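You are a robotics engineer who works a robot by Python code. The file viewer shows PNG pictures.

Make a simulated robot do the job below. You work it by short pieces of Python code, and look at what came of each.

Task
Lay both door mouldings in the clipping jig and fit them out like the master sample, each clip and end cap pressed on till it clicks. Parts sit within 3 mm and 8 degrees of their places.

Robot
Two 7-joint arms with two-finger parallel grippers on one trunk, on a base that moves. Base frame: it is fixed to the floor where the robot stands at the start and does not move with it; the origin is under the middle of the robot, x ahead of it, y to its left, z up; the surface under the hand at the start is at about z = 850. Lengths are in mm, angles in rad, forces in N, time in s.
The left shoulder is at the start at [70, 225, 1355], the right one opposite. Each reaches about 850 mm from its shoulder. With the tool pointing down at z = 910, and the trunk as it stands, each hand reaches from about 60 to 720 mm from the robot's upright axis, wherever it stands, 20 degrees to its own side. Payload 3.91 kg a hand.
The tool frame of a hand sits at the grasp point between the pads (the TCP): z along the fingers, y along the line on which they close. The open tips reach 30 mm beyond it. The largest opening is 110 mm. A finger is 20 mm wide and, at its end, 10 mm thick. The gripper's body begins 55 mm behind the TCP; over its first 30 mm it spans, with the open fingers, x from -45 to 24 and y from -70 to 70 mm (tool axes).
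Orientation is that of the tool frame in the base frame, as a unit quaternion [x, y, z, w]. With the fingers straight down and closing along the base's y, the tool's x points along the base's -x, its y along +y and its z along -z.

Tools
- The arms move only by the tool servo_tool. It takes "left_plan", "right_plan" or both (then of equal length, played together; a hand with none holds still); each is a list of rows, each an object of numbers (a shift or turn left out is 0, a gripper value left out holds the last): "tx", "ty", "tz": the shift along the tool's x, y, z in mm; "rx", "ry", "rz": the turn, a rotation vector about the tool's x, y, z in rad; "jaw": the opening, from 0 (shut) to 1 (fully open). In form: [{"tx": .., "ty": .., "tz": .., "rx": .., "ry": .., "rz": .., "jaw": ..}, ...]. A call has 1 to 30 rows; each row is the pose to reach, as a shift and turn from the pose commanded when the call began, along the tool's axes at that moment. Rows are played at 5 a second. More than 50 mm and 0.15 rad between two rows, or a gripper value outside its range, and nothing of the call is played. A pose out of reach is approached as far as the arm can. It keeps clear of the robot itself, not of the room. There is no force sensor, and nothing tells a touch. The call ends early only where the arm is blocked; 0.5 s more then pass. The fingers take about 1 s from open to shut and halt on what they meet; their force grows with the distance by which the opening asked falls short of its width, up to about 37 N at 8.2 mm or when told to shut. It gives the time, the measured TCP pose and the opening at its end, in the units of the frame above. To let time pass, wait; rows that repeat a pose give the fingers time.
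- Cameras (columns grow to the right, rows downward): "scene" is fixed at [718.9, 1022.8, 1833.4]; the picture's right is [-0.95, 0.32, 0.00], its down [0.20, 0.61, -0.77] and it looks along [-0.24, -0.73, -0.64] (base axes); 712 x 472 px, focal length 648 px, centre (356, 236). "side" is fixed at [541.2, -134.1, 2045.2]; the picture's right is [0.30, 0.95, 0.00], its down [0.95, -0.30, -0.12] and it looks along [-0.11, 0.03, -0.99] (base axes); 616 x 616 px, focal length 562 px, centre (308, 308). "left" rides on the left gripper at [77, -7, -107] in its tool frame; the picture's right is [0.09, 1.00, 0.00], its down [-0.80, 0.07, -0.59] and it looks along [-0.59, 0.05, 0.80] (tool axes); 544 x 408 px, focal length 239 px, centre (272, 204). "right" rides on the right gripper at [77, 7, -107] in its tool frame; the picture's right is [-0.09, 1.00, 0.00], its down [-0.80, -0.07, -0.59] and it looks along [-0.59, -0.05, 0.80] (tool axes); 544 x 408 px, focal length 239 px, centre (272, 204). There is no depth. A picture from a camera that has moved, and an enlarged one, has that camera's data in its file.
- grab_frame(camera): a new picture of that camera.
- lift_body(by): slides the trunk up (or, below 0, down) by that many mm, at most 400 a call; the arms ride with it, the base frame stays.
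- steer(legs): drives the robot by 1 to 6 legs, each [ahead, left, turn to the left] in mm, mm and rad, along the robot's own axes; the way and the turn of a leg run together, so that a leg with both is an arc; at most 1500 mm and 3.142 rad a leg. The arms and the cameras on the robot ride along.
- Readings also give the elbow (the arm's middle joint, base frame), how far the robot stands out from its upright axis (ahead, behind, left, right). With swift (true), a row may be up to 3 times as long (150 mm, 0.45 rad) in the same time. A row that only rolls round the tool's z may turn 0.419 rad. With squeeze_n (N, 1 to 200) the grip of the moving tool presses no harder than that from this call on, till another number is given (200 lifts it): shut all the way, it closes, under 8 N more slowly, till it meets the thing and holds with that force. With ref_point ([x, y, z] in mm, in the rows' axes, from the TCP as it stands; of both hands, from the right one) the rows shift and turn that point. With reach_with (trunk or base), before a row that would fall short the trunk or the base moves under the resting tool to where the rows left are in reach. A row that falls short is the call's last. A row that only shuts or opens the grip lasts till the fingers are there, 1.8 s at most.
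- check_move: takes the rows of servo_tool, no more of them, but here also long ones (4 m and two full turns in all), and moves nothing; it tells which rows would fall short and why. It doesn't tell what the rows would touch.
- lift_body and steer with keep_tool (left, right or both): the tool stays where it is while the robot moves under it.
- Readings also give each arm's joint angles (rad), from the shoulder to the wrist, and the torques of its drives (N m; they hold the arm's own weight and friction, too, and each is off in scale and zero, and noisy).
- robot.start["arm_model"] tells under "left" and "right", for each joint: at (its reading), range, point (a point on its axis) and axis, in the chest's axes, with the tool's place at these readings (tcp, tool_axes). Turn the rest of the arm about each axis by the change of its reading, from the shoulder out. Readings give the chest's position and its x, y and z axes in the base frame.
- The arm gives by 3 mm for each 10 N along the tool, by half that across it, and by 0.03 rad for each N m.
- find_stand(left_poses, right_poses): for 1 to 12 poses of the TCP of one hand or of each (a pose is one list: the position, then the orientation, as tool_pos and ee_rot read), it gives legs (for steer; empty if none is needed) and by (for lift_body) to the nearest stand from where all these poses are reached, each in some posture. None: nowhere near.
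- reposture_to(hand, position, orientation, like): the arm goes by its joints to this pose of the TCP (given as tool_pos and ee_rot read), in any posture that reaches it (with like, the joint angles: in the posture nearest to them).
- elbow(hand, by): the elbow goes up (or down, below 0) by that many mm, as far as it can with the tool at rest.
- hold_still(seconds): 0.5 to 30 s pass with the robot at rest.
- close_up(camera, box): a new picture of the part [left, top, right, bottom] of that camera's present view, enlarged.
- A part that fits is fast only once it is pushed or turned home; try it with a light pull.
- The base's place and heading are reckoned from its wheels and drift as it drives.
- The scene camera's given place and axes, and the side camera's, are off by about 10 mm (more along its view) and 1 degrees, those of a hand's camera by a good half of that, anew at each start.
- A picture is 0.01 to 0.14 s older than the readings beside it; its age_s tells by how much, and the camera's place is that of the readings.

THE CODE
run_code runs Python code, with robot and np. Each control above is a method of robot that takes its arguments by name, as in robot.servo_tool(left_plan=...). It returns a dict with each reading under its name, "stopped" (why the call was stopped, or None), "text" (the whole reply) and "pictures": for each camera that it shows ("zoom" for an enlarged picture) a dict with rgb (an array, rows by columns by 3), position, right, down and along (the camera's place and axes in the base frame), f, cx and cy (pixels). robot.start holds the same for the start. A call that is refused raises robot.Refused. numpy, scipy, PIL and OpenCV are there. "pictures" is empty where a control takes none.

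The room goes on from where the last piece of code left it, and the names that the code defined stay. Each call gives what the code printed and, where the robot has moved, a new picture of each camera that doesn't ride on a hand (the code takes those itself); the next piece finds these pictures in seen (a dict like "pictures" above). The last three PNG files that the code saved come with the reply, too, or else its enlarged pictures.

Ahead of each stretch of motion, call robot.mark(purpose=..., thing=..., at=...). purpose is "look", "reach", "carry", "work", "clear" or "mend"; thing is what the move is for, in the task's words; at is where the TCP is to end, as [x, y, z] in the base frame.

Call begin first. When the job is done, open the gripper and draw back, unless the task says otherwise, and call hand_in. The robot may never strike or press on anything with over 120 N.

Request:
begin()

```text
The code runs in /workdir/runs/start0.
t: 0.0
left_tool_pos: [437.3, -79.1, 1203.8]
left_ee_rot: [0.0, 1.0, 0.001, -0.001]
left_grip_width: 109.9
left_joint angles: [2.356, -0.094, -2.096, 1.592, -0.934, 0.766, -2.983]
left_joint torques: [14.03, 7.83, 4.26, -4.1, -0.01, 0.0, -0.05]
left_elbow: [285.1, 181.9, 1559.2]
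right_tool_pos: [294.3, -419.4, 1153.6]
right_ee_rot: [0.0, 1.0, 0.0, -0.001]
right_grip_width: 110.1
right_joint angles: [0.33, 2.271, -0.497, 2.325, -1.044, 0.414, 2.145]
right_joint torques: [3.57, 10.2, 4.39, -2.51, 0.11, -0.12, 0.07]
right_elbow: [26.8, -458.7, 1540.0]
trunk travel left (down, up): [-850.0, 90.0]
robot x, y, heading: [2.2, 1.1, 0.001]
stands out: [484.0, 265.0, 282.0, 541.0]
chest position: [3.4, -3.4, 1354.1]
chest axes: [[1.0, 0.0, -0.0029], [0.0, 1.0, 0.0022], [0.0029, -0.0022, 1.0]]
at 0 s; pictures: scene, side
```

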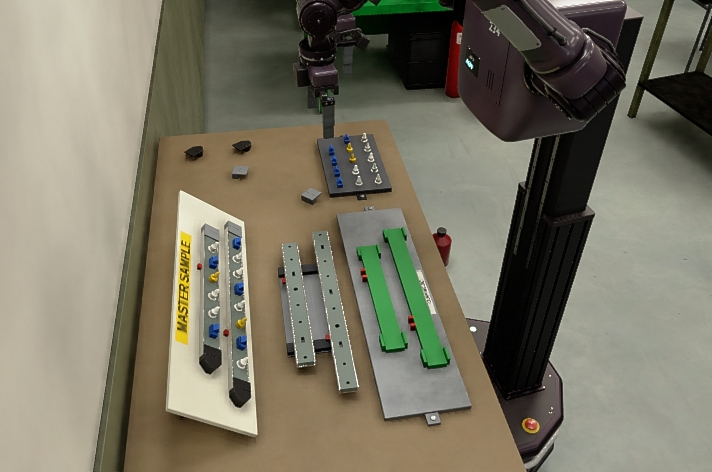

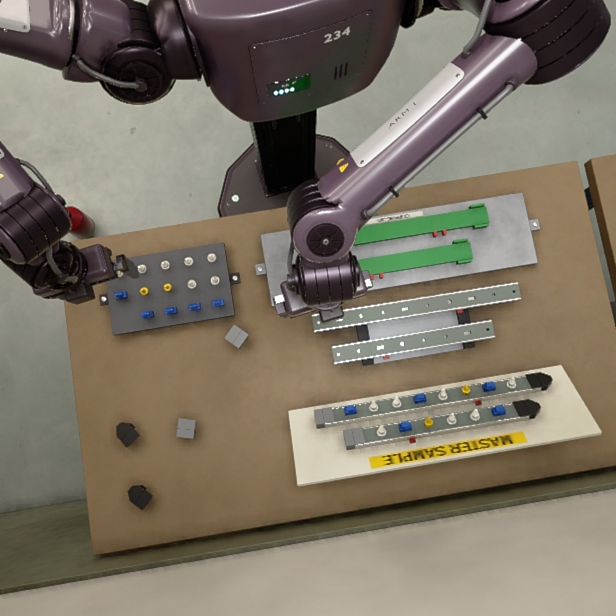

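```python
from PIL import Image
import numpy as np
print(robot.start.keys())
print(robot.start['arm_model'])
def save(p,name):
    Image.fromarray(p['rgb']).save(name)
P={}
def zoom(cam,box,name):
    r=robot.close_up(camera=cam,box=box)
    p=r['pictures']['zoom']; P[name]=p; save(p,name+'.png')
    print(name,p['rgb'].shape,{k:v for k,v in p.items() if k!='rgb'})
    return p
zoom('side',[290,350,590,490],'z1')
zoom('side',[270,180,560,380],'z2')
zoom('side',[90,220,270,360],'z3')
```

```text
dict_keys(['stopped', 'text', 't', 'left_tool_pos', 'left_ee_rot', 'left_grip_width', 'left_joint angles', 'left_joint torques', 'left_elbow', 'right_tool_pos', 'right_ee_rot', 'right_grip_width', 'right_joint angles', 'right_joint torques', 'right_elbow', 'trunk travel left (down, up)', 'robot x, y, heading', 'stands out', 'chest position', 'chest axes', 'pictures', 'arm_model'])
{'left': {'at': [2.35532, -0.09495, -2.09562, 1.59209, -0.93427, 0.76603, -2.98312], 'range': [[-1.15192, 2.96706], [-0.40143, 2.56563], [-2.56563, 2.56563], [0.03491, 2.51327], [-1.46608, 1.46608], [-2.00713, 2.00713], [-3.00197, 3.00197]], 'point': [[66.0, 158.0, 0.0], [66.0, 228.0, -0.1], [129.2, 219.6, 63.4], [282.7, 182.8, 203.4], [377.3, -64.6, 96.3], [428.9, -73.0, 42.5], [429.1, -73.1, -12.5]], 'axis': [[0.0, -1.0, 0.0022], [-0.7086, 0.0016, 0.7056], [-0.7024, 0.0933, -0.7056], [0.6468, 0.4975, -0.5781], [-0.7086, 0.1116, -0.6967], [0.1576, 0.9875, -0.0022], [-0.0043, 0.0029, 1.0]], 'slides': [False, False, False, False, False, False, False], 'tcp': [429.7, -73.5, -147.5], 'tool_axes': [[-1.0, -0.0003, -0.0043], [-0.0003, 1.0, -0.0029], [0.0043, -0.0029, -1.0]]}, 'right': {'at': [0.33022, 2.27102, -0.49672, 2.32425, -1.04301, 0.41434, 2.14553], 'range': [[-1.15192, 2.96706], [-0.40143, 2.56563],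 [-2.56563, 2.56563], [0.03491, 2.51327], [-1.46608, 1.46608], [-2.00713, 2.00713], [-3.00197, 3.00197]], 'point': [[66.0, -152.0, 0.7], [66.0, -222.0, 0.9], [47.0, -290.7, 55.8], [21.8, -457.1, 183.0], [270.3, -387.5, 60.4], [287.0, -413.1, -8.1], [287.2, -413.3, -63.1]], 'axis': [[0.0, -1.0, 0.0022], [-0.945, -0.0007, -0.327], [-0.2107, -0.7633, 0.6107], [0.2304, 0.5683, 0.7899], [0.4962, -0.7669, 0.407], [0.8392, 0.5438, 0.0015], [0.0039, -0.0033, -1.0]], 'slides': [False, False, False, False, False, False, False], 'tcp': [287.7, -413.7, -198.1], 'tool_axes': [[-1.0, -0.0001, -0.0039], [-0.0001, 1.0, -0.0033], [0.0039, -0.0033, -1.0]]}}
z1 (616, 616, 3) {'position': array([ 541.2, -134.1, 2045.2]), 'right': array([0.3003, 0.9539, 0.    ]), 'down': array([ 0.9474, -0.2982, -0.1163]), 'along': array([-0.1109,  0.0349, -0.9932]), 'f': 1154.8, 'cx': 37.0, 'cy': 78.0, 'age_s': 0.105}
z2 (616, 616, 3) {'position': array([ 541.2, -134.1, 2045.2]), 'right': array([0.3003, 0.9539, 0.    ]), 'down': array([ 0.9474, -0.2982, -0.1163]), 'along': array([-0.1109,  0.0349, -0.9932]), 'f': 1194.6, 'cx': 80.7, 'cy': 367.5, 'age_s': 0.105}
z3 (616, 616, 3) {'position': array([ 541.2, -134.1, 2045.2]), 'right': array([0.3003, 0.9539, 0.    ]), 'down': array([ 0.9474, -0.2982, -0.1163]), 'along': array([-0.1109,  0.0349, -0.9932]), 'f': 1924.6, 'cx': 746.0, 'cy': 369.6, 'age_s': 0.105}
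at 0 s; pictures: z1.png, z2.png, z3.png
```

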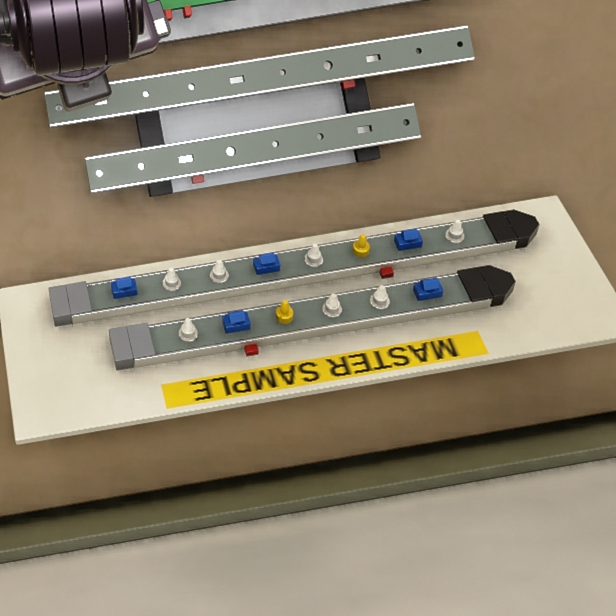

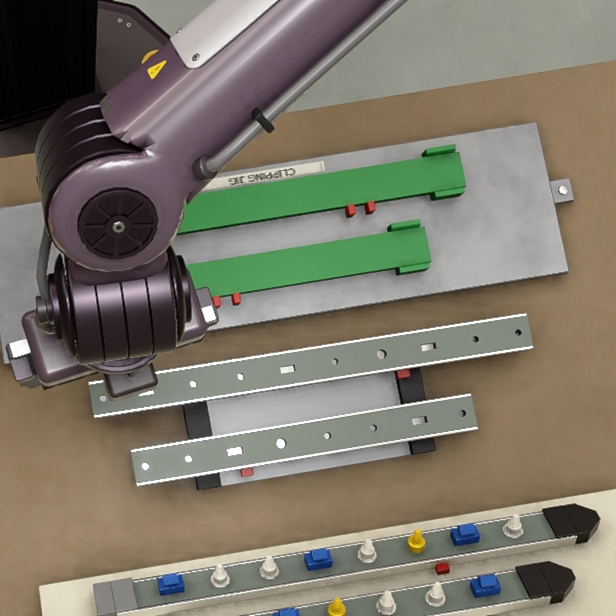

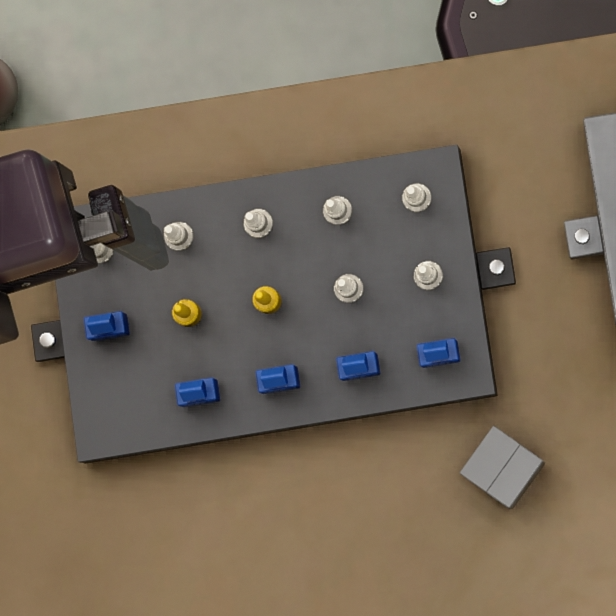

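```python
zoom('scene',[165,280,285,440],'z4')
zoom('scene',[165,180,285,300],'z5')
zoom('scene',[260,215,480,435],'z6')
```

```text
z4 (472, 712, 3) {'position': array([ 718.9, 1022.8, 1833.4]), 'right': array([-0.949 ,  0.3151,  0.    ]), 'down': array([ 0.2027,  0.6106, -0.7656]), 'along': array([-0.2413, -0.7266, -0.6433]), 'f': 1912.8, 'cx': 742.5, 'cy': -129.8, 'age_s': 0.066}
z5 (472, 712, 3) {'position': array([ 718.9, 1022.8, 1833.4]), 'right': array([-0.949 ,  0.3151,  0.    ]), 'down': array([ 0.2027,  0.6106, -0.7656]), 'along': array([-0.2413, -0.7266, -0.6433]), 'f': 2550.4, 'cx': 871.3, 'cy': 220.3, 'age_s': 0.066}
z6 (472, 712, 3) {'position': array([ 718.9, 1022.8, 1833.4]), 'right': array([-0.949 ,  0.3151,  0.    ]), 'down': array([ 0.2027,  0.6106, -0.7656]), 'along': array([-0.2413, -0.7266, -0.6433]), 'f': 1391.1, 'cx': 326.0, 'cy': 45.1, 'age_s': 0.066}
at 0 s; pictures: z4.png, z5.png, z6.png
```

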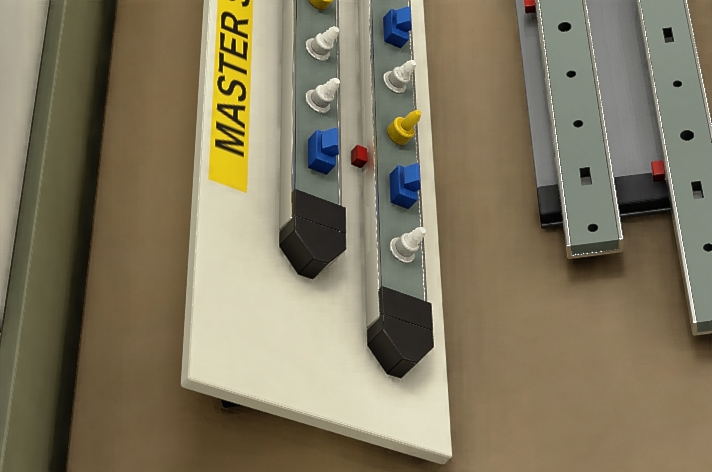

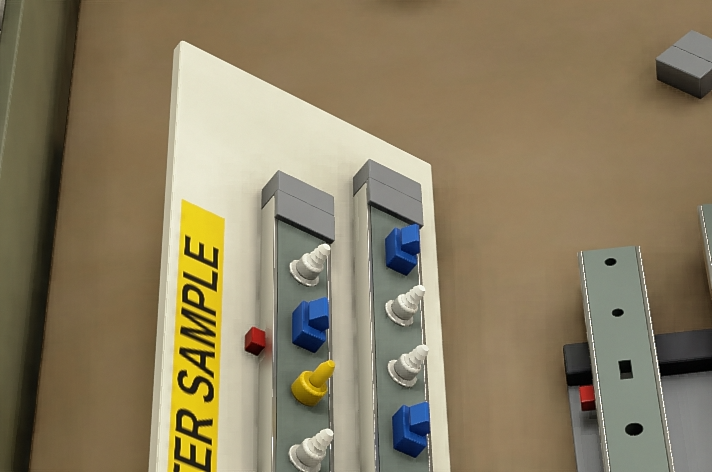

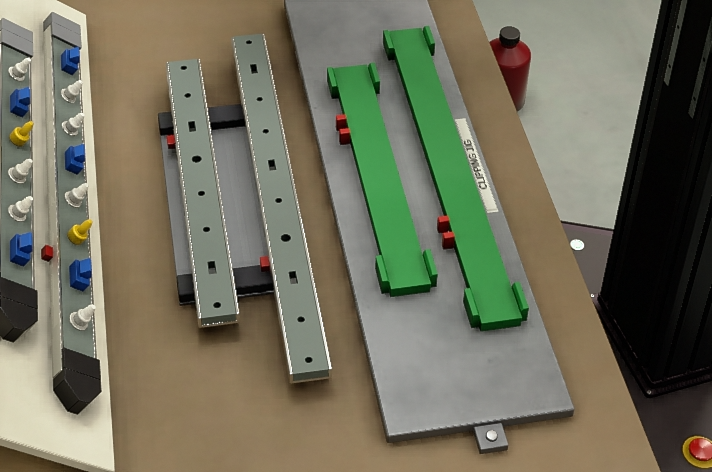

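```python
zoom('scene',[295,120,405,215],'z7')
zoom('scene',[170,120,280,200],'z8')
zoom('side',[100,400,215,515],'z9')
```

```text
z7 (472, 712, 3) {'position': array([ 718.9, 1022.8, 1833.4]), 'right': array([-0.949 ,  0.3151,  0.    ]), 'down': array([ 0.2027,  0.6106, -0.7656]), 'along': array([-0.2413, -0.7266, -0.6433]), 'f': 3221.5, 'cx': 385.8, 'cy': 576.3, 'age_s': 0.066}
z8 (472, 712, 3) {'position': array([ 718.9, 1022.8, 1833.4]), 'right': array([-0.949 ,  0.3151,  0.    ]), 'down': array([ 0.2027,  0.6106, -0.7656]), 'along': array([-0.2413, -0.7266, -0.6433]), 'f': 3825.6, 'cx': 1128.9, 'cy': 684.4, 'age_s': 0.066}
z9 (616, 616, 3) {'position': array([ 541.2, -134.1, 2045.2]), 'right': array([0.3003, 0.9539, 0.    ]), 'down': array([ 0.9474, -0.2982, -0.1163]), 'along': array([-0.1109,  0.0349, -0.9932]), 'f': 3012.5, 'cx': 1114.2, 'cy': -492.8, 'age_s': 0.105}
at 0 s; pictures: z7.png, z8.png, z9.png
```

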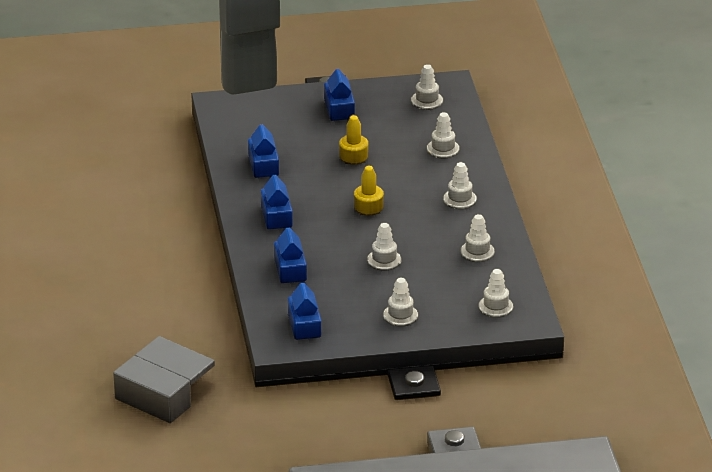

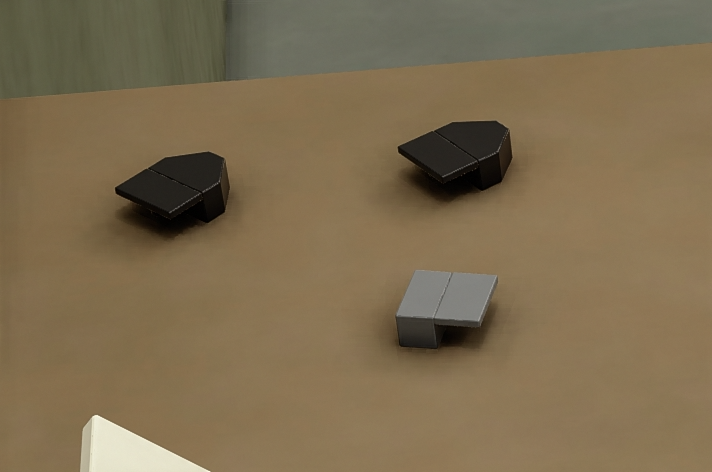

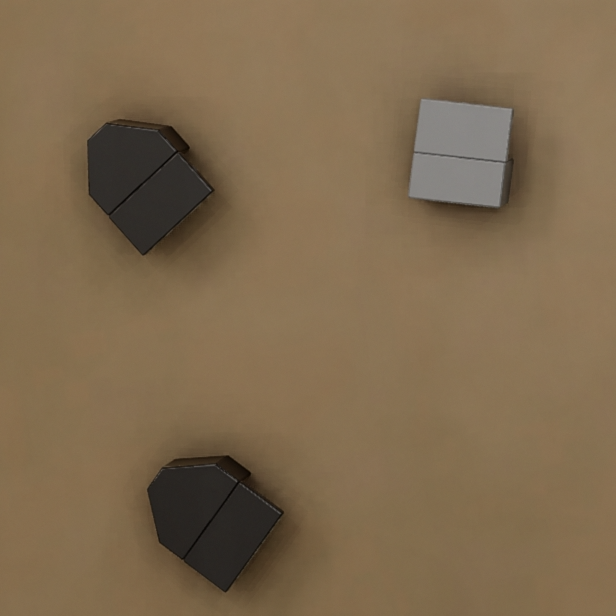

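```python
def grab(cam,name):
    r=robot.grab_frame(camera=cam)
    p=r['pictures'][cam]; P[name]=p; save(p,name+'.png')
    print(name,p['rgb'].shape,{k:v for k,v in p.items() if k!='rgb'})
    return p
grab('left','L0'); grab('right','R0')
P['side0']=robot.start['pictures']['side'];P['scene0']=robot.start['pictures']['scene']
```

```text
L0 (408, 544, 3) {'position': array([ 359.9,  -84.5, 1311.6]), 'right': array([-0.0879,  0.9961,  0.001 ]), 'down': array([0.8015, 0.0702, 0.5939]), 'along': array([ 0.5915,  0.0529, -0.8045]), 'f': 238.9, 'cx': 272.0, 'cy': 204.0, 'age_s': 0.017}
R0 (408, 544, 3) {'position': array([ 217.3, -412.4, 1261. ]), 'right': array([8.85e-02, 9.96e-01, 6.00e-04]), 'down': array([ 0.8022, -0.0716,  0.5927]), 'along': array([ 0.5905, -0.052 , -0.8054]), 'f': 238.9, 'cx': 272.0, 'cy': 204.0, 'age_s': 0.037}
at 0 s; pictures: L0.png, R0.png
```

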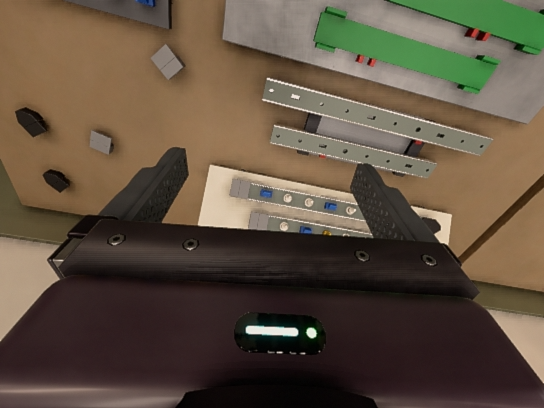

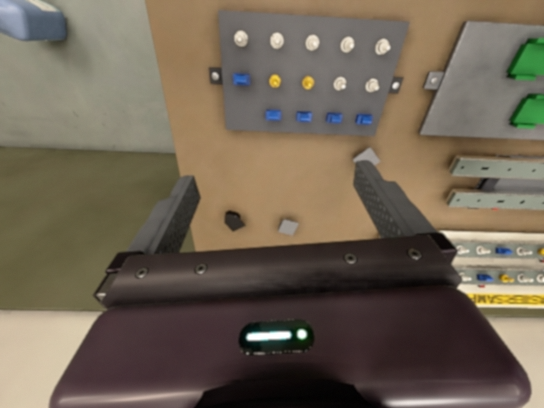

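```python
zoom('left',[250,50,410,170],'L0a')
zoom('left',[370,70,510,190],'L0b')
zoom('left',[300,0,544,110],'L0c')
```

```text
L0a (408, 544, 3) {'position': array([ 359.9,  -84.5, 1311.6]), 'right': array([-0.0879,  0.9961,  0.001 ]), 'down': array([0.8015, 0.0702, 0.5939]), 'along': array([ 0.5915,  0.0529, -0.8045]), 'f': 812.3, 'cx': 74.8, 'cy': 523.6, 'age_s': 0.017}
L0b (408, 544, 3) {'position': array([ 359.9,  -84.5, 1311.6]), 'right': array([-0.0879,  0.9961,  0.001 ]), 'down': array([0.8015, 0.0702, 0.5939]), 'along': array([ 0.5915,  0.0529, -0.8045]), 'f': 812.3, 'cx': -299.2, 'cy': 455.6, 'age_s': 0.017}
L0c (408, 544, 3) {'position': array([ 359.9,  -84.5, 1311.6]), 'right': array([-0.0879,  0.9961,  0.001 ]), 'down': array([0.8015, 0.0702, 0.5939]), 'along': array([ 0.5915,  0.0529, -0.8045]), 'f': 532.6, 'cx': -62.4, 'cy': 454.8, 'age_s': 0.017}
at 0 s; pictures: L0a.png, L0b.png, L0c.png
```

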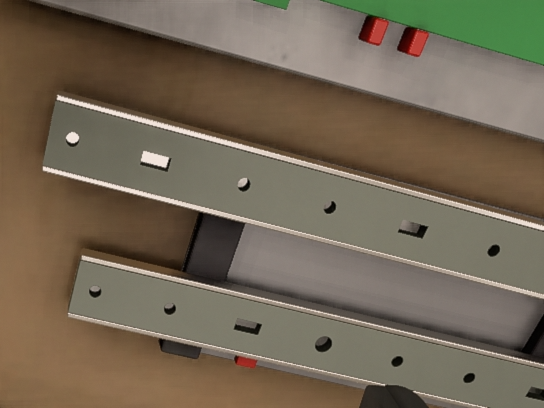

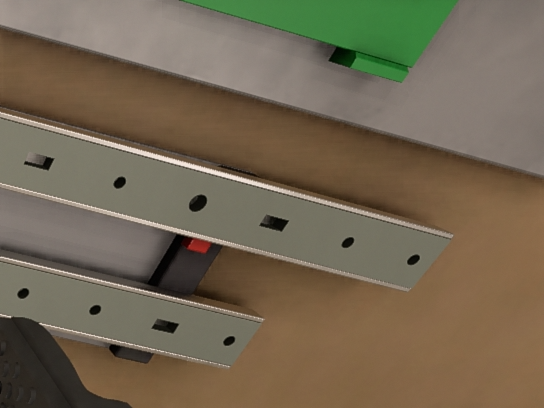

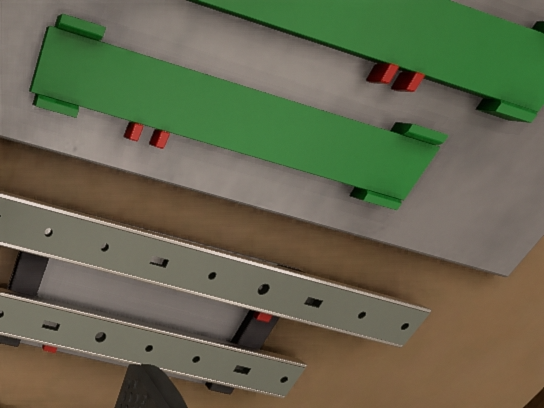

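```python
zoom('right',[205,0,415,150],'R0a')
zoom('right',[120,150,240,260],'R0b')
zoom('right',[335,140,455,250],'R0c')
```

```text
R0a (408, 544, 3) {'position': array([ 217.3, -412.4, 1261. ]), 'right': array([8.85e-02, 9.96e-01, 6.00e-04]), 'down': array([ 0.8022, -0.0716,  0.5927]), 'along': array([ 0.5905, -0.052 , -0.8054]), 'f': 618.9, 'cx': 173.6, 'cy': 528.5, 'age_s': 0.037}
R0b (408, 544, 3) {'position': array([ 217.3, -412.4, 1261. ]), 'right': array([8.85e-02, 9.96e-01, 6.00e-04]), 'down': array([ 0.8022, -0.0716,  0.5927]), 'along': array([ 0.5905, -0.052 , -0.8054]), 'f': 886.1, 'cx': 613.2, 'cy': 200.3, 'age_s': 0.037}
R0c (408, 544, 3) {'position': array([ 217.3, -412.4, 1261. ]), 'right': array([8.85e-02, 9.96e-01, 6.00e-04]), 'down': array([ 0.8022, -0.0716,  0.5927]), 'along': array([ 0.5905, -0.052 , -0.8054]), 'f': 886.1, 'cx': -184.2, 'cy': 237.4, 'age_s': 0.037}
at 0 s; pictures: R0a.png, R0b.png, R0c.png
```

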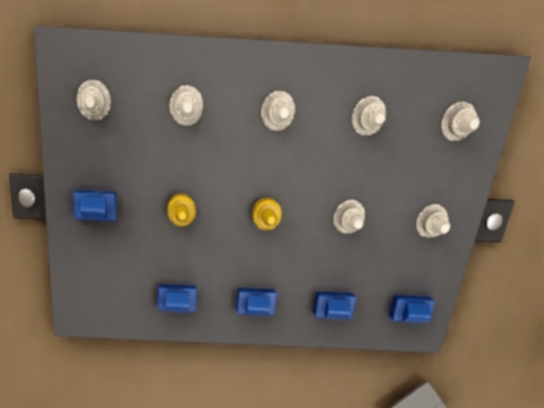

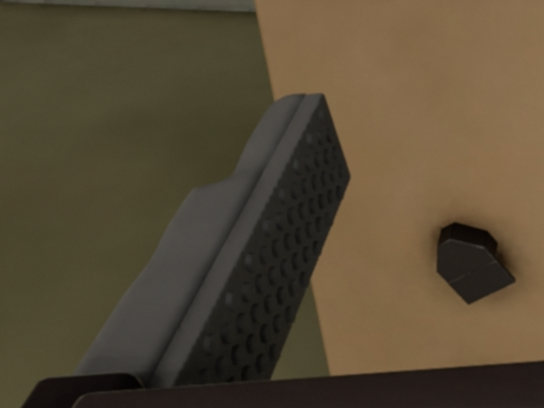

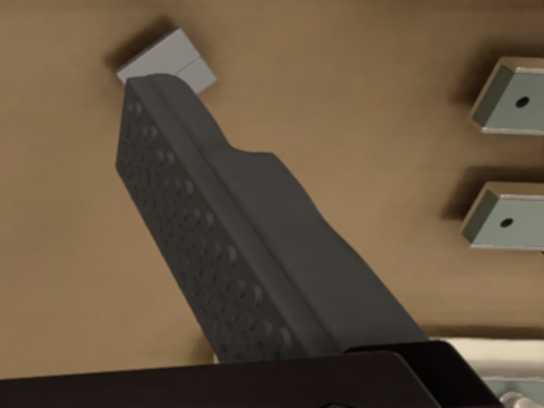

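```python
import time, cv2
from scipy.spatial.transform import Rotation as Rot
from scipy.optimize import least_squares
np.set_printoptions(precision=2,suppress=True,linewidth=160)
def camR(p):
    M=np.array([p['right'],p['down'],p['along']]).T
    U,_,Vt=np.linalg.svd(M); return U@Vt
def ray(p,uv):
    d=camR(p)@np.array([(uv[0]-p['cx'])/p['f'],(uv[1]-p['cy'])/p['f'],1.0]); return np.array(p['position'],float),d/np.linalg.norm(d)
def proj(p,X):
    X=np.asarray(X,float); c=(X-p['position'])@camR(p)
    return np.stack([p['f']*c[...,0]/c[...,2]+p['cx'],p['f']*c[...,1]/c[...,2]+p['cy']],-1)
def onz(p,uv,z):
    o,d=ray(p,uv); return o+d*(z-o[2])/d[2]
def tri(obs):
    A=np.zeros((3,3));b=np.zeros(3)
    for p,uv in obs:
        o,d=ray(p,uv);M=np.eye(3)-np.outer(d,d);A+=M;b+=M@o
    X=np.linalg.solve(A,b)
    return X,[np.linalg.norm(np.cross(X-ray(p,uv)[0],ray(p,uv)[1])) for p,uv in obs]
sL=[(103,398),(148,392),(193,384),(240,377),(287,369),(335,361),(381,354),(428,347),(476,339),(518,332)]
cL=[(249,42),(254,69),(259,99),(265,131),(271,165),(278,201),(285,238),(293,277),(301,319),(308,359)]
lL=[('L0a',(72,138)),('L0a',(155,160)),('L0a',(244,184)),('L0a',(330,207)),('L0a',(413,229)),('L0a',(494,250)),('L0b',(198,203)),('L0b',(274,223)),('L0b',(348,242)),('L0b',(413,259))]
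sS=[(145,466),(188,459),(234,451),(280,443),(327,436),(373,428),(419,420),(462,413)]
cS=[(183,67),(187,95),(192,126),(196,159),(201,193),(206,229),(211,267),(217,305)]
lS=[('L0a',(95,291)),('L0a',(170,308)),('L0a',(247,326)),('L0a',(323,344)),('L0a',(397,361)),('L0a',(469,378)),('L0b',(165,326)),('L0b',(229,341))]
for s,c,l in list(zip(sL,cL,lL))+list(zip(sS,cS,lS)):
    X,e=tri([(P['z2'],s),(P['z6'],c),(P[l[0]],l[1])]); print(X,np.array(e))
t=time.time(); r=robot.close_up(camera='left',box=[250,50,341,118]); print(time.time()-t, r['text'])
```

```text
[442.96 -79.53 884.69] [4.23 3.76 1.4 ]
[449.92 -36.87 883.67] [4.37 3.91 0.52]
[456.85   8.4  883.1 ] [3.5  3.02 1.16]
[464.12  54.58 882.37] [3.48 2.97 1.17]
[471.18 100.97 881.45] [2.71 2.36 1.03]
[478.15 148.08 880.66] [2.12 2.11 0.6 ]
[485.32 193.97 880.32] [2.22 2.05 0.96]
[492.37 240.35 880.23] [2.4  2.28 0.87]
[499.39 287.48 879.92] [1.77 1.84 0.37]
[505.83 329.47 879.62] [1.28 1.17 0.47]
[518.35 -60.95 885.27] [4.03 2.69 1.95]
[524.57 -18.98 884.05] [3.91 2.6  1.85]
[530.91  25.87 883.18] [3.51 2.75 1.23]
[537.79  71.13 882.27] [2.8  2.14 1.17]
[544.68 116.64 881.97] [2.96 2.3  0.92]
[551.32 161.96 881.65] [2.44 1.98 0.78]
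[557.96 207.29 881.19] [1.88 1.43 0.71]
[564.16 250.02 880.53] [1.93 1.74 0.74]
1.205491542816162 5.98 times; it has an f, cx and cy of its own
at 0 s; pictures: 019_zoom.png
```

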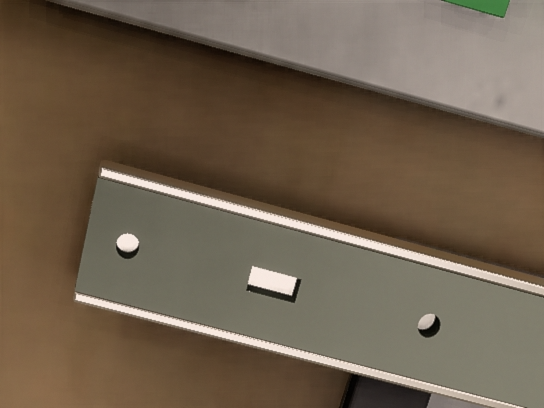

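```python
zoom('scene',[352,305,471,384],'c_jigP')
zoom('scene',[335,215,454,294],'c_jigM')
zoom('scene',[265,325,384,404],'c_mouldP')
```

```text
c_jigP (472, 712, 3) {'position': array([ 718.9, 1022.8, 1833.4]), 'right': array([-0.95,  0.32,  0.  ]), 'down': array([ 0.2 ,  0.61, -0.77]), 'along': array([-0.24, -0.73, -0.64]), 'f': 3874.0, 'cx': 24.4, 'cy': -412.3, 'age_s': 0.066}
c_jigM (472, 712, 3) {'position': array([ 718.9, 1022.8, 1833.4]), 'right': array([-0.95,  0.32,  0.  ]), 'down': array([ 0.2 ,  0.61, -0.77]), 'along': array([-0.24, -0.73, -0.64]), 'f': 3874.0, 'cx': 126.0, 'cy': 125.5, 'age_s': 0.066}
c_mouldP (472, 712, 3) {'position': array([ 718.9, 1022.8, 1833.4]), 'right': array([-0.95,  0.32,  0.  ]), 'down': array([ 0.2 ,  0.61, -0.77]), 'along': array([-0.24, -0.73, -0.64]), 'f': 3874.0, 'cx': 544.2, 'cy': -531.7, 'age_s': 0.066}
at 0 s; pictures: c_jigP.png, c_jigM.png, c_mouldP.png
```

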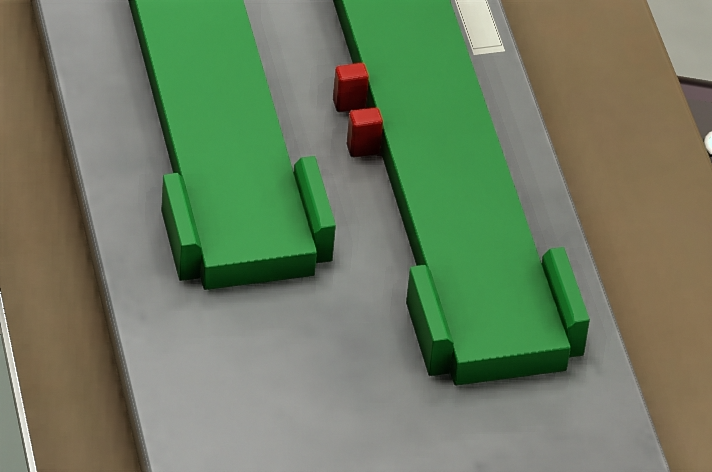

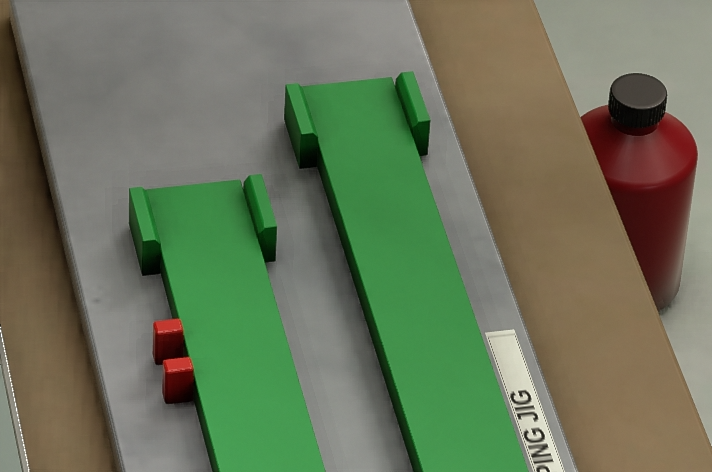

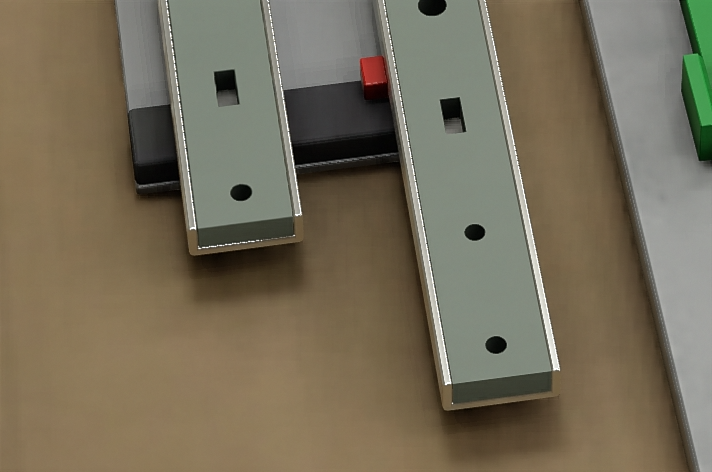

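```python
import pickle
CAM={'left':(544,408,238.9,272,204),'right':(544,408,238.9,272,204),'side':(616,616,562,308,308),'scene':(712,472,648,356,236)}
def mosaic(cam,box,name,S=6.0,st=None):
    W,H,f0,cx0,cy0=CAM[cam]
    tw,th=int(np.ceil(W/S)),int(np.ceil(H/S))
    l,t,r_,b=[int(round(v)) for v in box]
    l=max(l,0);t=max(t,0);r_=min(r_,W);b=min(b,H)
    nx=max(1,int(np.ceil((r_-l-2)/(tw-2))));ny=max(1,int(np.ceil((b-t-2)/(th-2))))
    xs=np.round(np.linspace(l,max(l,r_-tw),nx)).astype(int);ys=np.round(np.linspace(t,max(t,b-th),ny)).astype(int)
    xs=np.clip(xs,0,W-tw);ys=np.clip(ys,0,H-th)
    out=None
    for y in ys:
        for x in xs:
            rr=robot.close_up(camera=cam,box=[int(x),int(y),int(x+tw),int(y+th)])
            p=rr['pictures']['zoom']
            if out is None:
                F=p['f'];s=F/f0
                CX,CY=p['cx'],p['cy']
                ow=int((xs[-1]-xs[0])*s+W);oh=int((ys[-1]-ys[0])*s+H)
                acc=np.zeros((oh,ow,3),np.float32);wt=np.zeros((oh,ow),np.float32)
                out={k:v for k,v in p.items() if k!='rgb'}
            k=F/p['f']
            M=np.array([[k,0,CX-k*p['cx']+0.5*(k-1)],[0,k,CY-k*p['cy']+0.5*(k-1)]])
            h,w=p['rgb'].shape[:2]
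            ww=np.minimum.outer(np.minimum(np.arange(h),np.arange(h)[::-1]),np.minimum(np.arange(w),np.arange(w)[::-1])).astype(np.float32)**2+0.01
            acc+=cv2.warpAffine(p['rgb'].astype(np.float32)*ww[...,None],M,(ow,oh),flags=cv2.INTER_LINEAR)
            wt+=cv2.warpAffine(ww,M,(ow,oh),flags=cv2.INTER_LINEAR)
    out['rgb']=np.clip(acc/np.maximum(wt,1e-6)[...,None],0,255).astype(np.uint8)
    out['cam']=cam; out['st']=st if st is not None else ST
    P[name]=out
    return out
ST={k:v for k,v in robot.start.items() if k not in('pictures','arm_model')}
t=time.time()
mosaic('side',[95,185,560,520],'mS')
mosaic('scene',[165,125,480,435],'mC')
print(time.time()-t)
mosaic('left',[0,0,544,240],'mL')
mosaic('right',[140,0,544,260],'mR')
print(time.time()-t)
for n in ['mS','mC','mL','mR']: print(n,P[n]['rgb'].shape,P[n]['f'],P[n]['cx'],P[n]['cy'])
def crop(name,box,out='crop.png',s=1,pts=None,grid=0,gam=1.0):
    p=P[name] if isinstance(name,str) else name
    l,t,r_,b=[int(v) for v in box]; l=max(l,0);t=max(t,0)
    im=p['rgb'][t:b,l:r_]
    if gam!=1: im=(255*(im/255.)**gam).astype(np.uint8)
    im=cv2.resize(im,None,fx=s,fy=s,interpolation=cv2.INTER_CUBIC if s>=1 else cv2.INTER_AREA).copy()
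    if pts is not None:
        for q in pts:
            c=(int(round(((q[0]-l)*s-.5)*16)),int(round(((q[1]-t)*s-.5)*16)))
            cv2.circle(im,c,24,(255,0,255),-1,cv2.LINE_AA,4)
    if out: Image.fromarray(im).save(out)
    return im
crop('mS',[0,0,4000,4000],'a.png',0.5);crop('mL',[0,0,4000,4000],'b.png',0.45);crop('mR',[0,0,4000,4000],'c.png',0.5)
```

```text
39.82453536987305
85.36539578437805
mS (2004, 2782, 3) 3363.4 1273.9 735.6
mC (1853, 1883, 3) 3874.0 1141.7 663.2
mL (1436, 3251, 3) 1428.1 1626.0 1219.5
mR (1555, 2415, 3) 1428.1 789.1 1219.5
at 0 s; pictures: a.png, b.png, c.png
```

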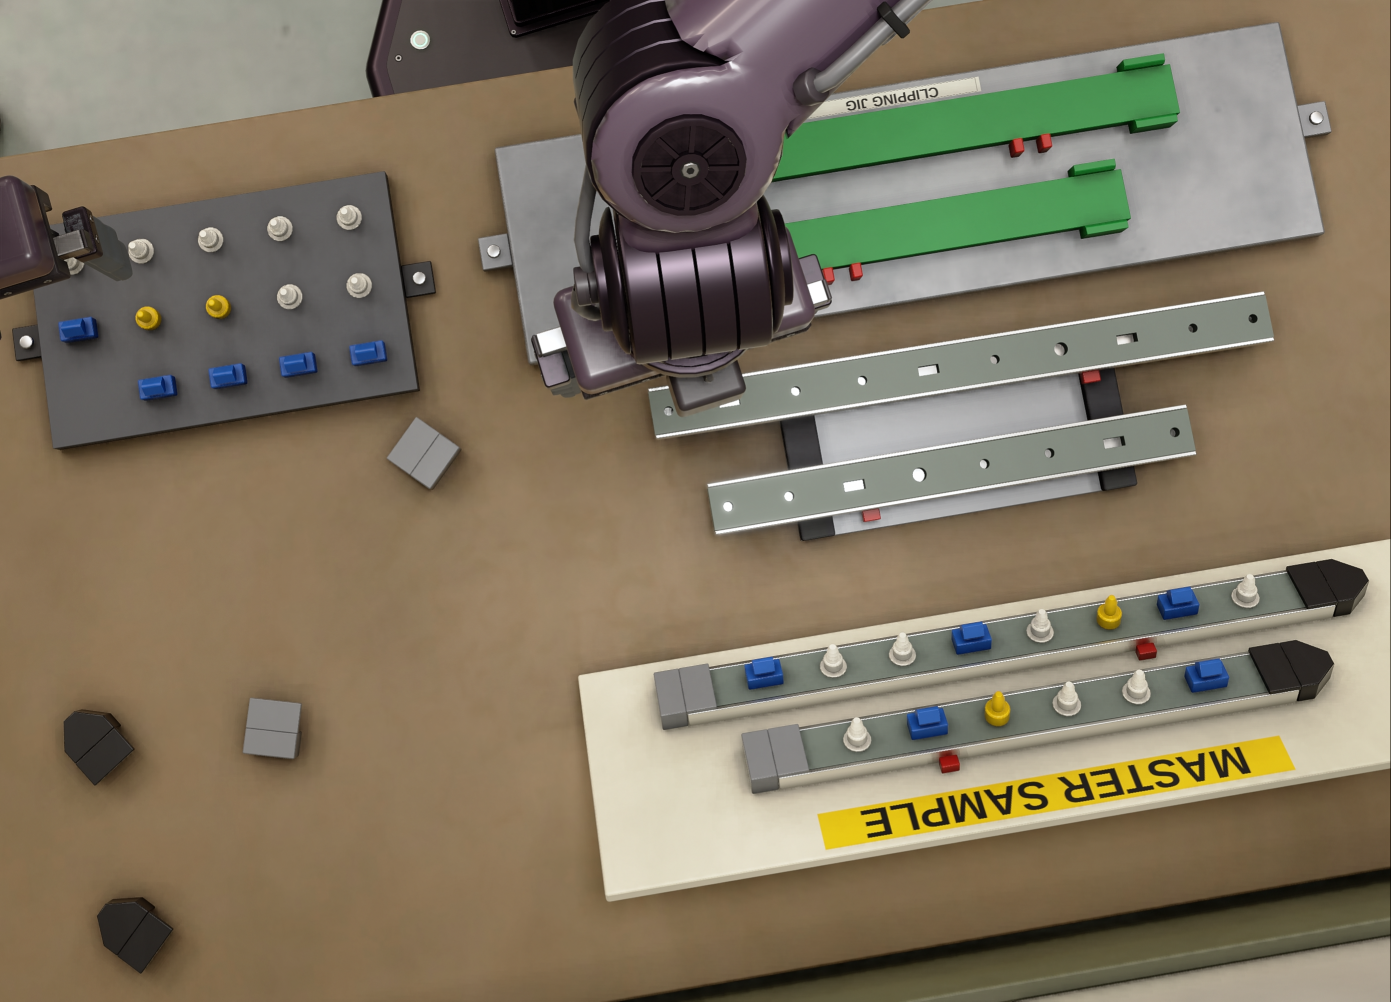

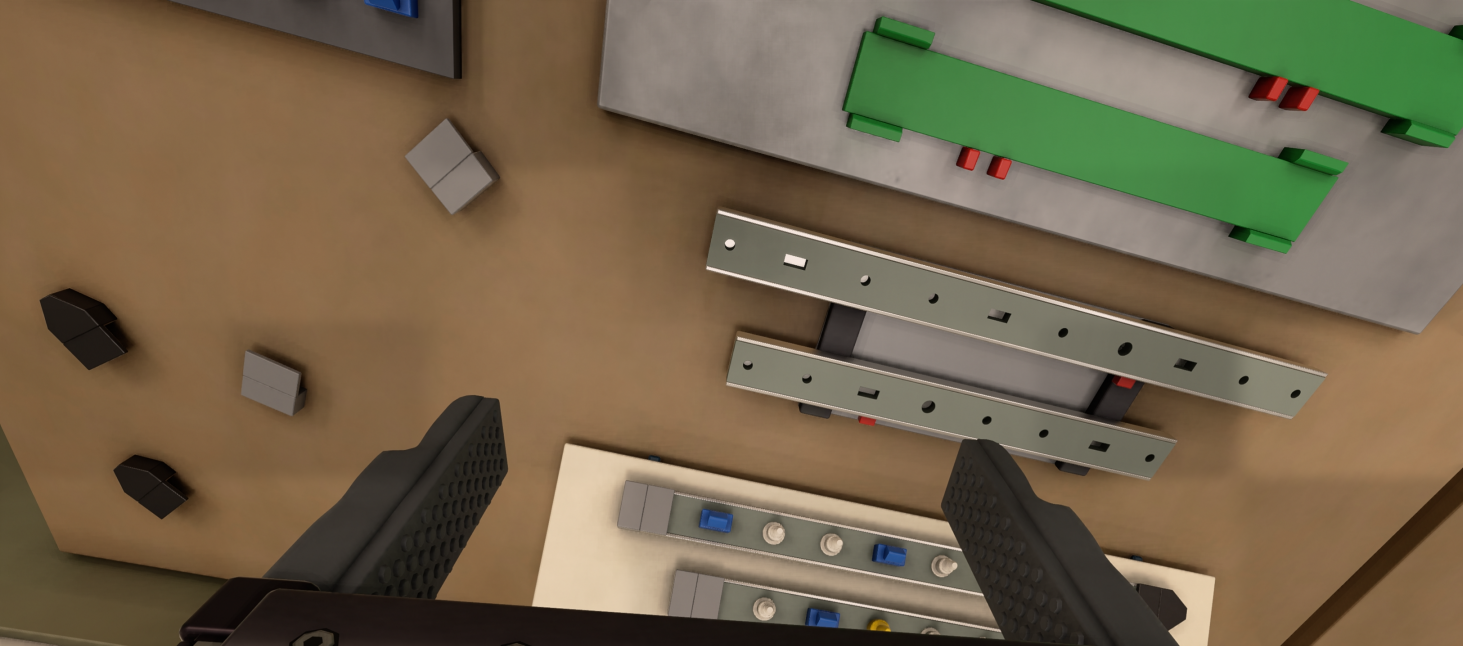

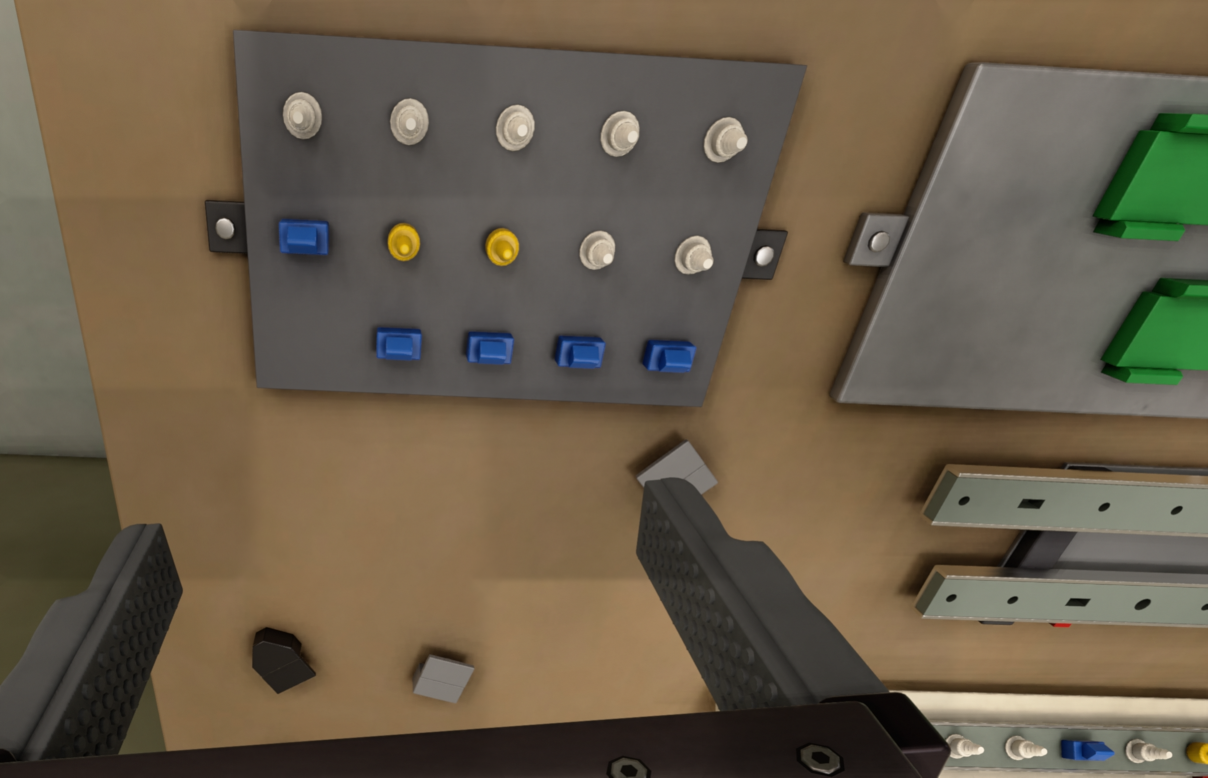

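```python
from scipy.ndimage import map_coordinates, gaussian_filter
D={c:np.zeros(6) for c in CAM}   # camera corrections in the camera's own axes: t(3), r(3)
def pose(p,d=None,e=None):
    d=D[p['cam']] if d is None else d
    R=camR(p); t=np.array(p['position'],float)
    e=p.get('e') if e is None else e
    if e is not None:
        t=t+e[:3]; R=Rot.from_rotvec(e[3:]).as_matrix()@R
    return R@Rot.from_rotvec(d[3:]).as_matrix(), t+R@d[:3]
def PJ(p,X,Rt=None):
    R,t=pose(p) if Rt is None else Rt
    c=(np.asarray(X,float)-t)@R
    return np.stack([p['f']*c[...,0]/c[...,2]+p['cx'],p['f']*c[...,1]/c[...,2]+p['cy']],-1)
def RAY(p,uv,Rt=None):
    R,t=pose(p) if Rt is None else Rt
    uv=np.asarray(uv,float)
    d=np.stack([(uv[...,0]-p['cx'])/p['f'],(uv[...,1]-p['cy'])/p['f'],np.ones(uv.shape[:-1])],-1)@R.T
    return t,d
def ONZ(p,uv,z,Rt=None):
    o,d=RAY(p,uv,Rt); return o+d*((z-o[2])/d[...,2])[...,None]
def TRI(obs):
    A=np.zeros((3,3));b=np.zeros(3);rs=[]
    for p,uv in obs:
        p=P[p] if isinstance(p,str) else p
        o,d=RAY(p,uv);d=d/np.linalg.norm(d);rs.append((o,d));M=np.eye(3)-np.outer(d,d);A+=M;b+=M@o
    X=np.linalg.solve(A,b)
    return X,np.array([np.linalg.norm(np.cross(X-o,d)) for o,d in rs])
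def samp(p,uv):
    im=p['rgb'];uv=np.asarray(uv,np.float32);sh=uv.shape[:-1];u=uv.reshape(-1,2)
    out=np.stack([map_coordinates(im[...,k],[u[:,1]-.5,u[:,0]-.5],order=1,mode='nearest',output=np.float32) for k in range(3)],-1)
    return out.reshape(sh+(3,))
def rectify(p,c,ang,hw,hh,res=0.1):
    # picture of the level plane through c; columns along direction ang (from +x), rows 90deg clockwise seen from above
    u=np.array([np.cos(ang),np.sin(ang),0]);v=np.array([np.sin(ang),-np.cos(ang),0])
    a=np.arange(-hw,hw+1e-6,res);b=np.arange(-hh,hh+1e-6,res)
    X=np.asarray(c)[None,None]+a[None,:,None]*u+b[:,None,None]*v
    return samp(p,PJ(p,X)).astype(np.uint8)
A0=np.radians(90-8.7)
LH=np.array([tri([(P['z2'],s),(P['z6'],c),(P[l[0]],l[1])])[0] for s,c,l in zip(sL,cL,lL)])
SH=np.array([tri([(P['z2'],s),(P['z6'],c),(P[l[0]],l[1])])[0] for s,c,l in zip(sS,cS,lS)])
crop('mC',[0,0,4000,4000],'a.png',0.7)
rows=[]
for n in ['mS','mC','mL','mR']:
    rows.append(np.hstack([rectify(P[n],X,A0,15,15,0.25) for X in LH]))
Image.fromarray(np.vstack(rows)).save('b.png')
```

```text
at 0 s; pictures: a.png, b.png
```

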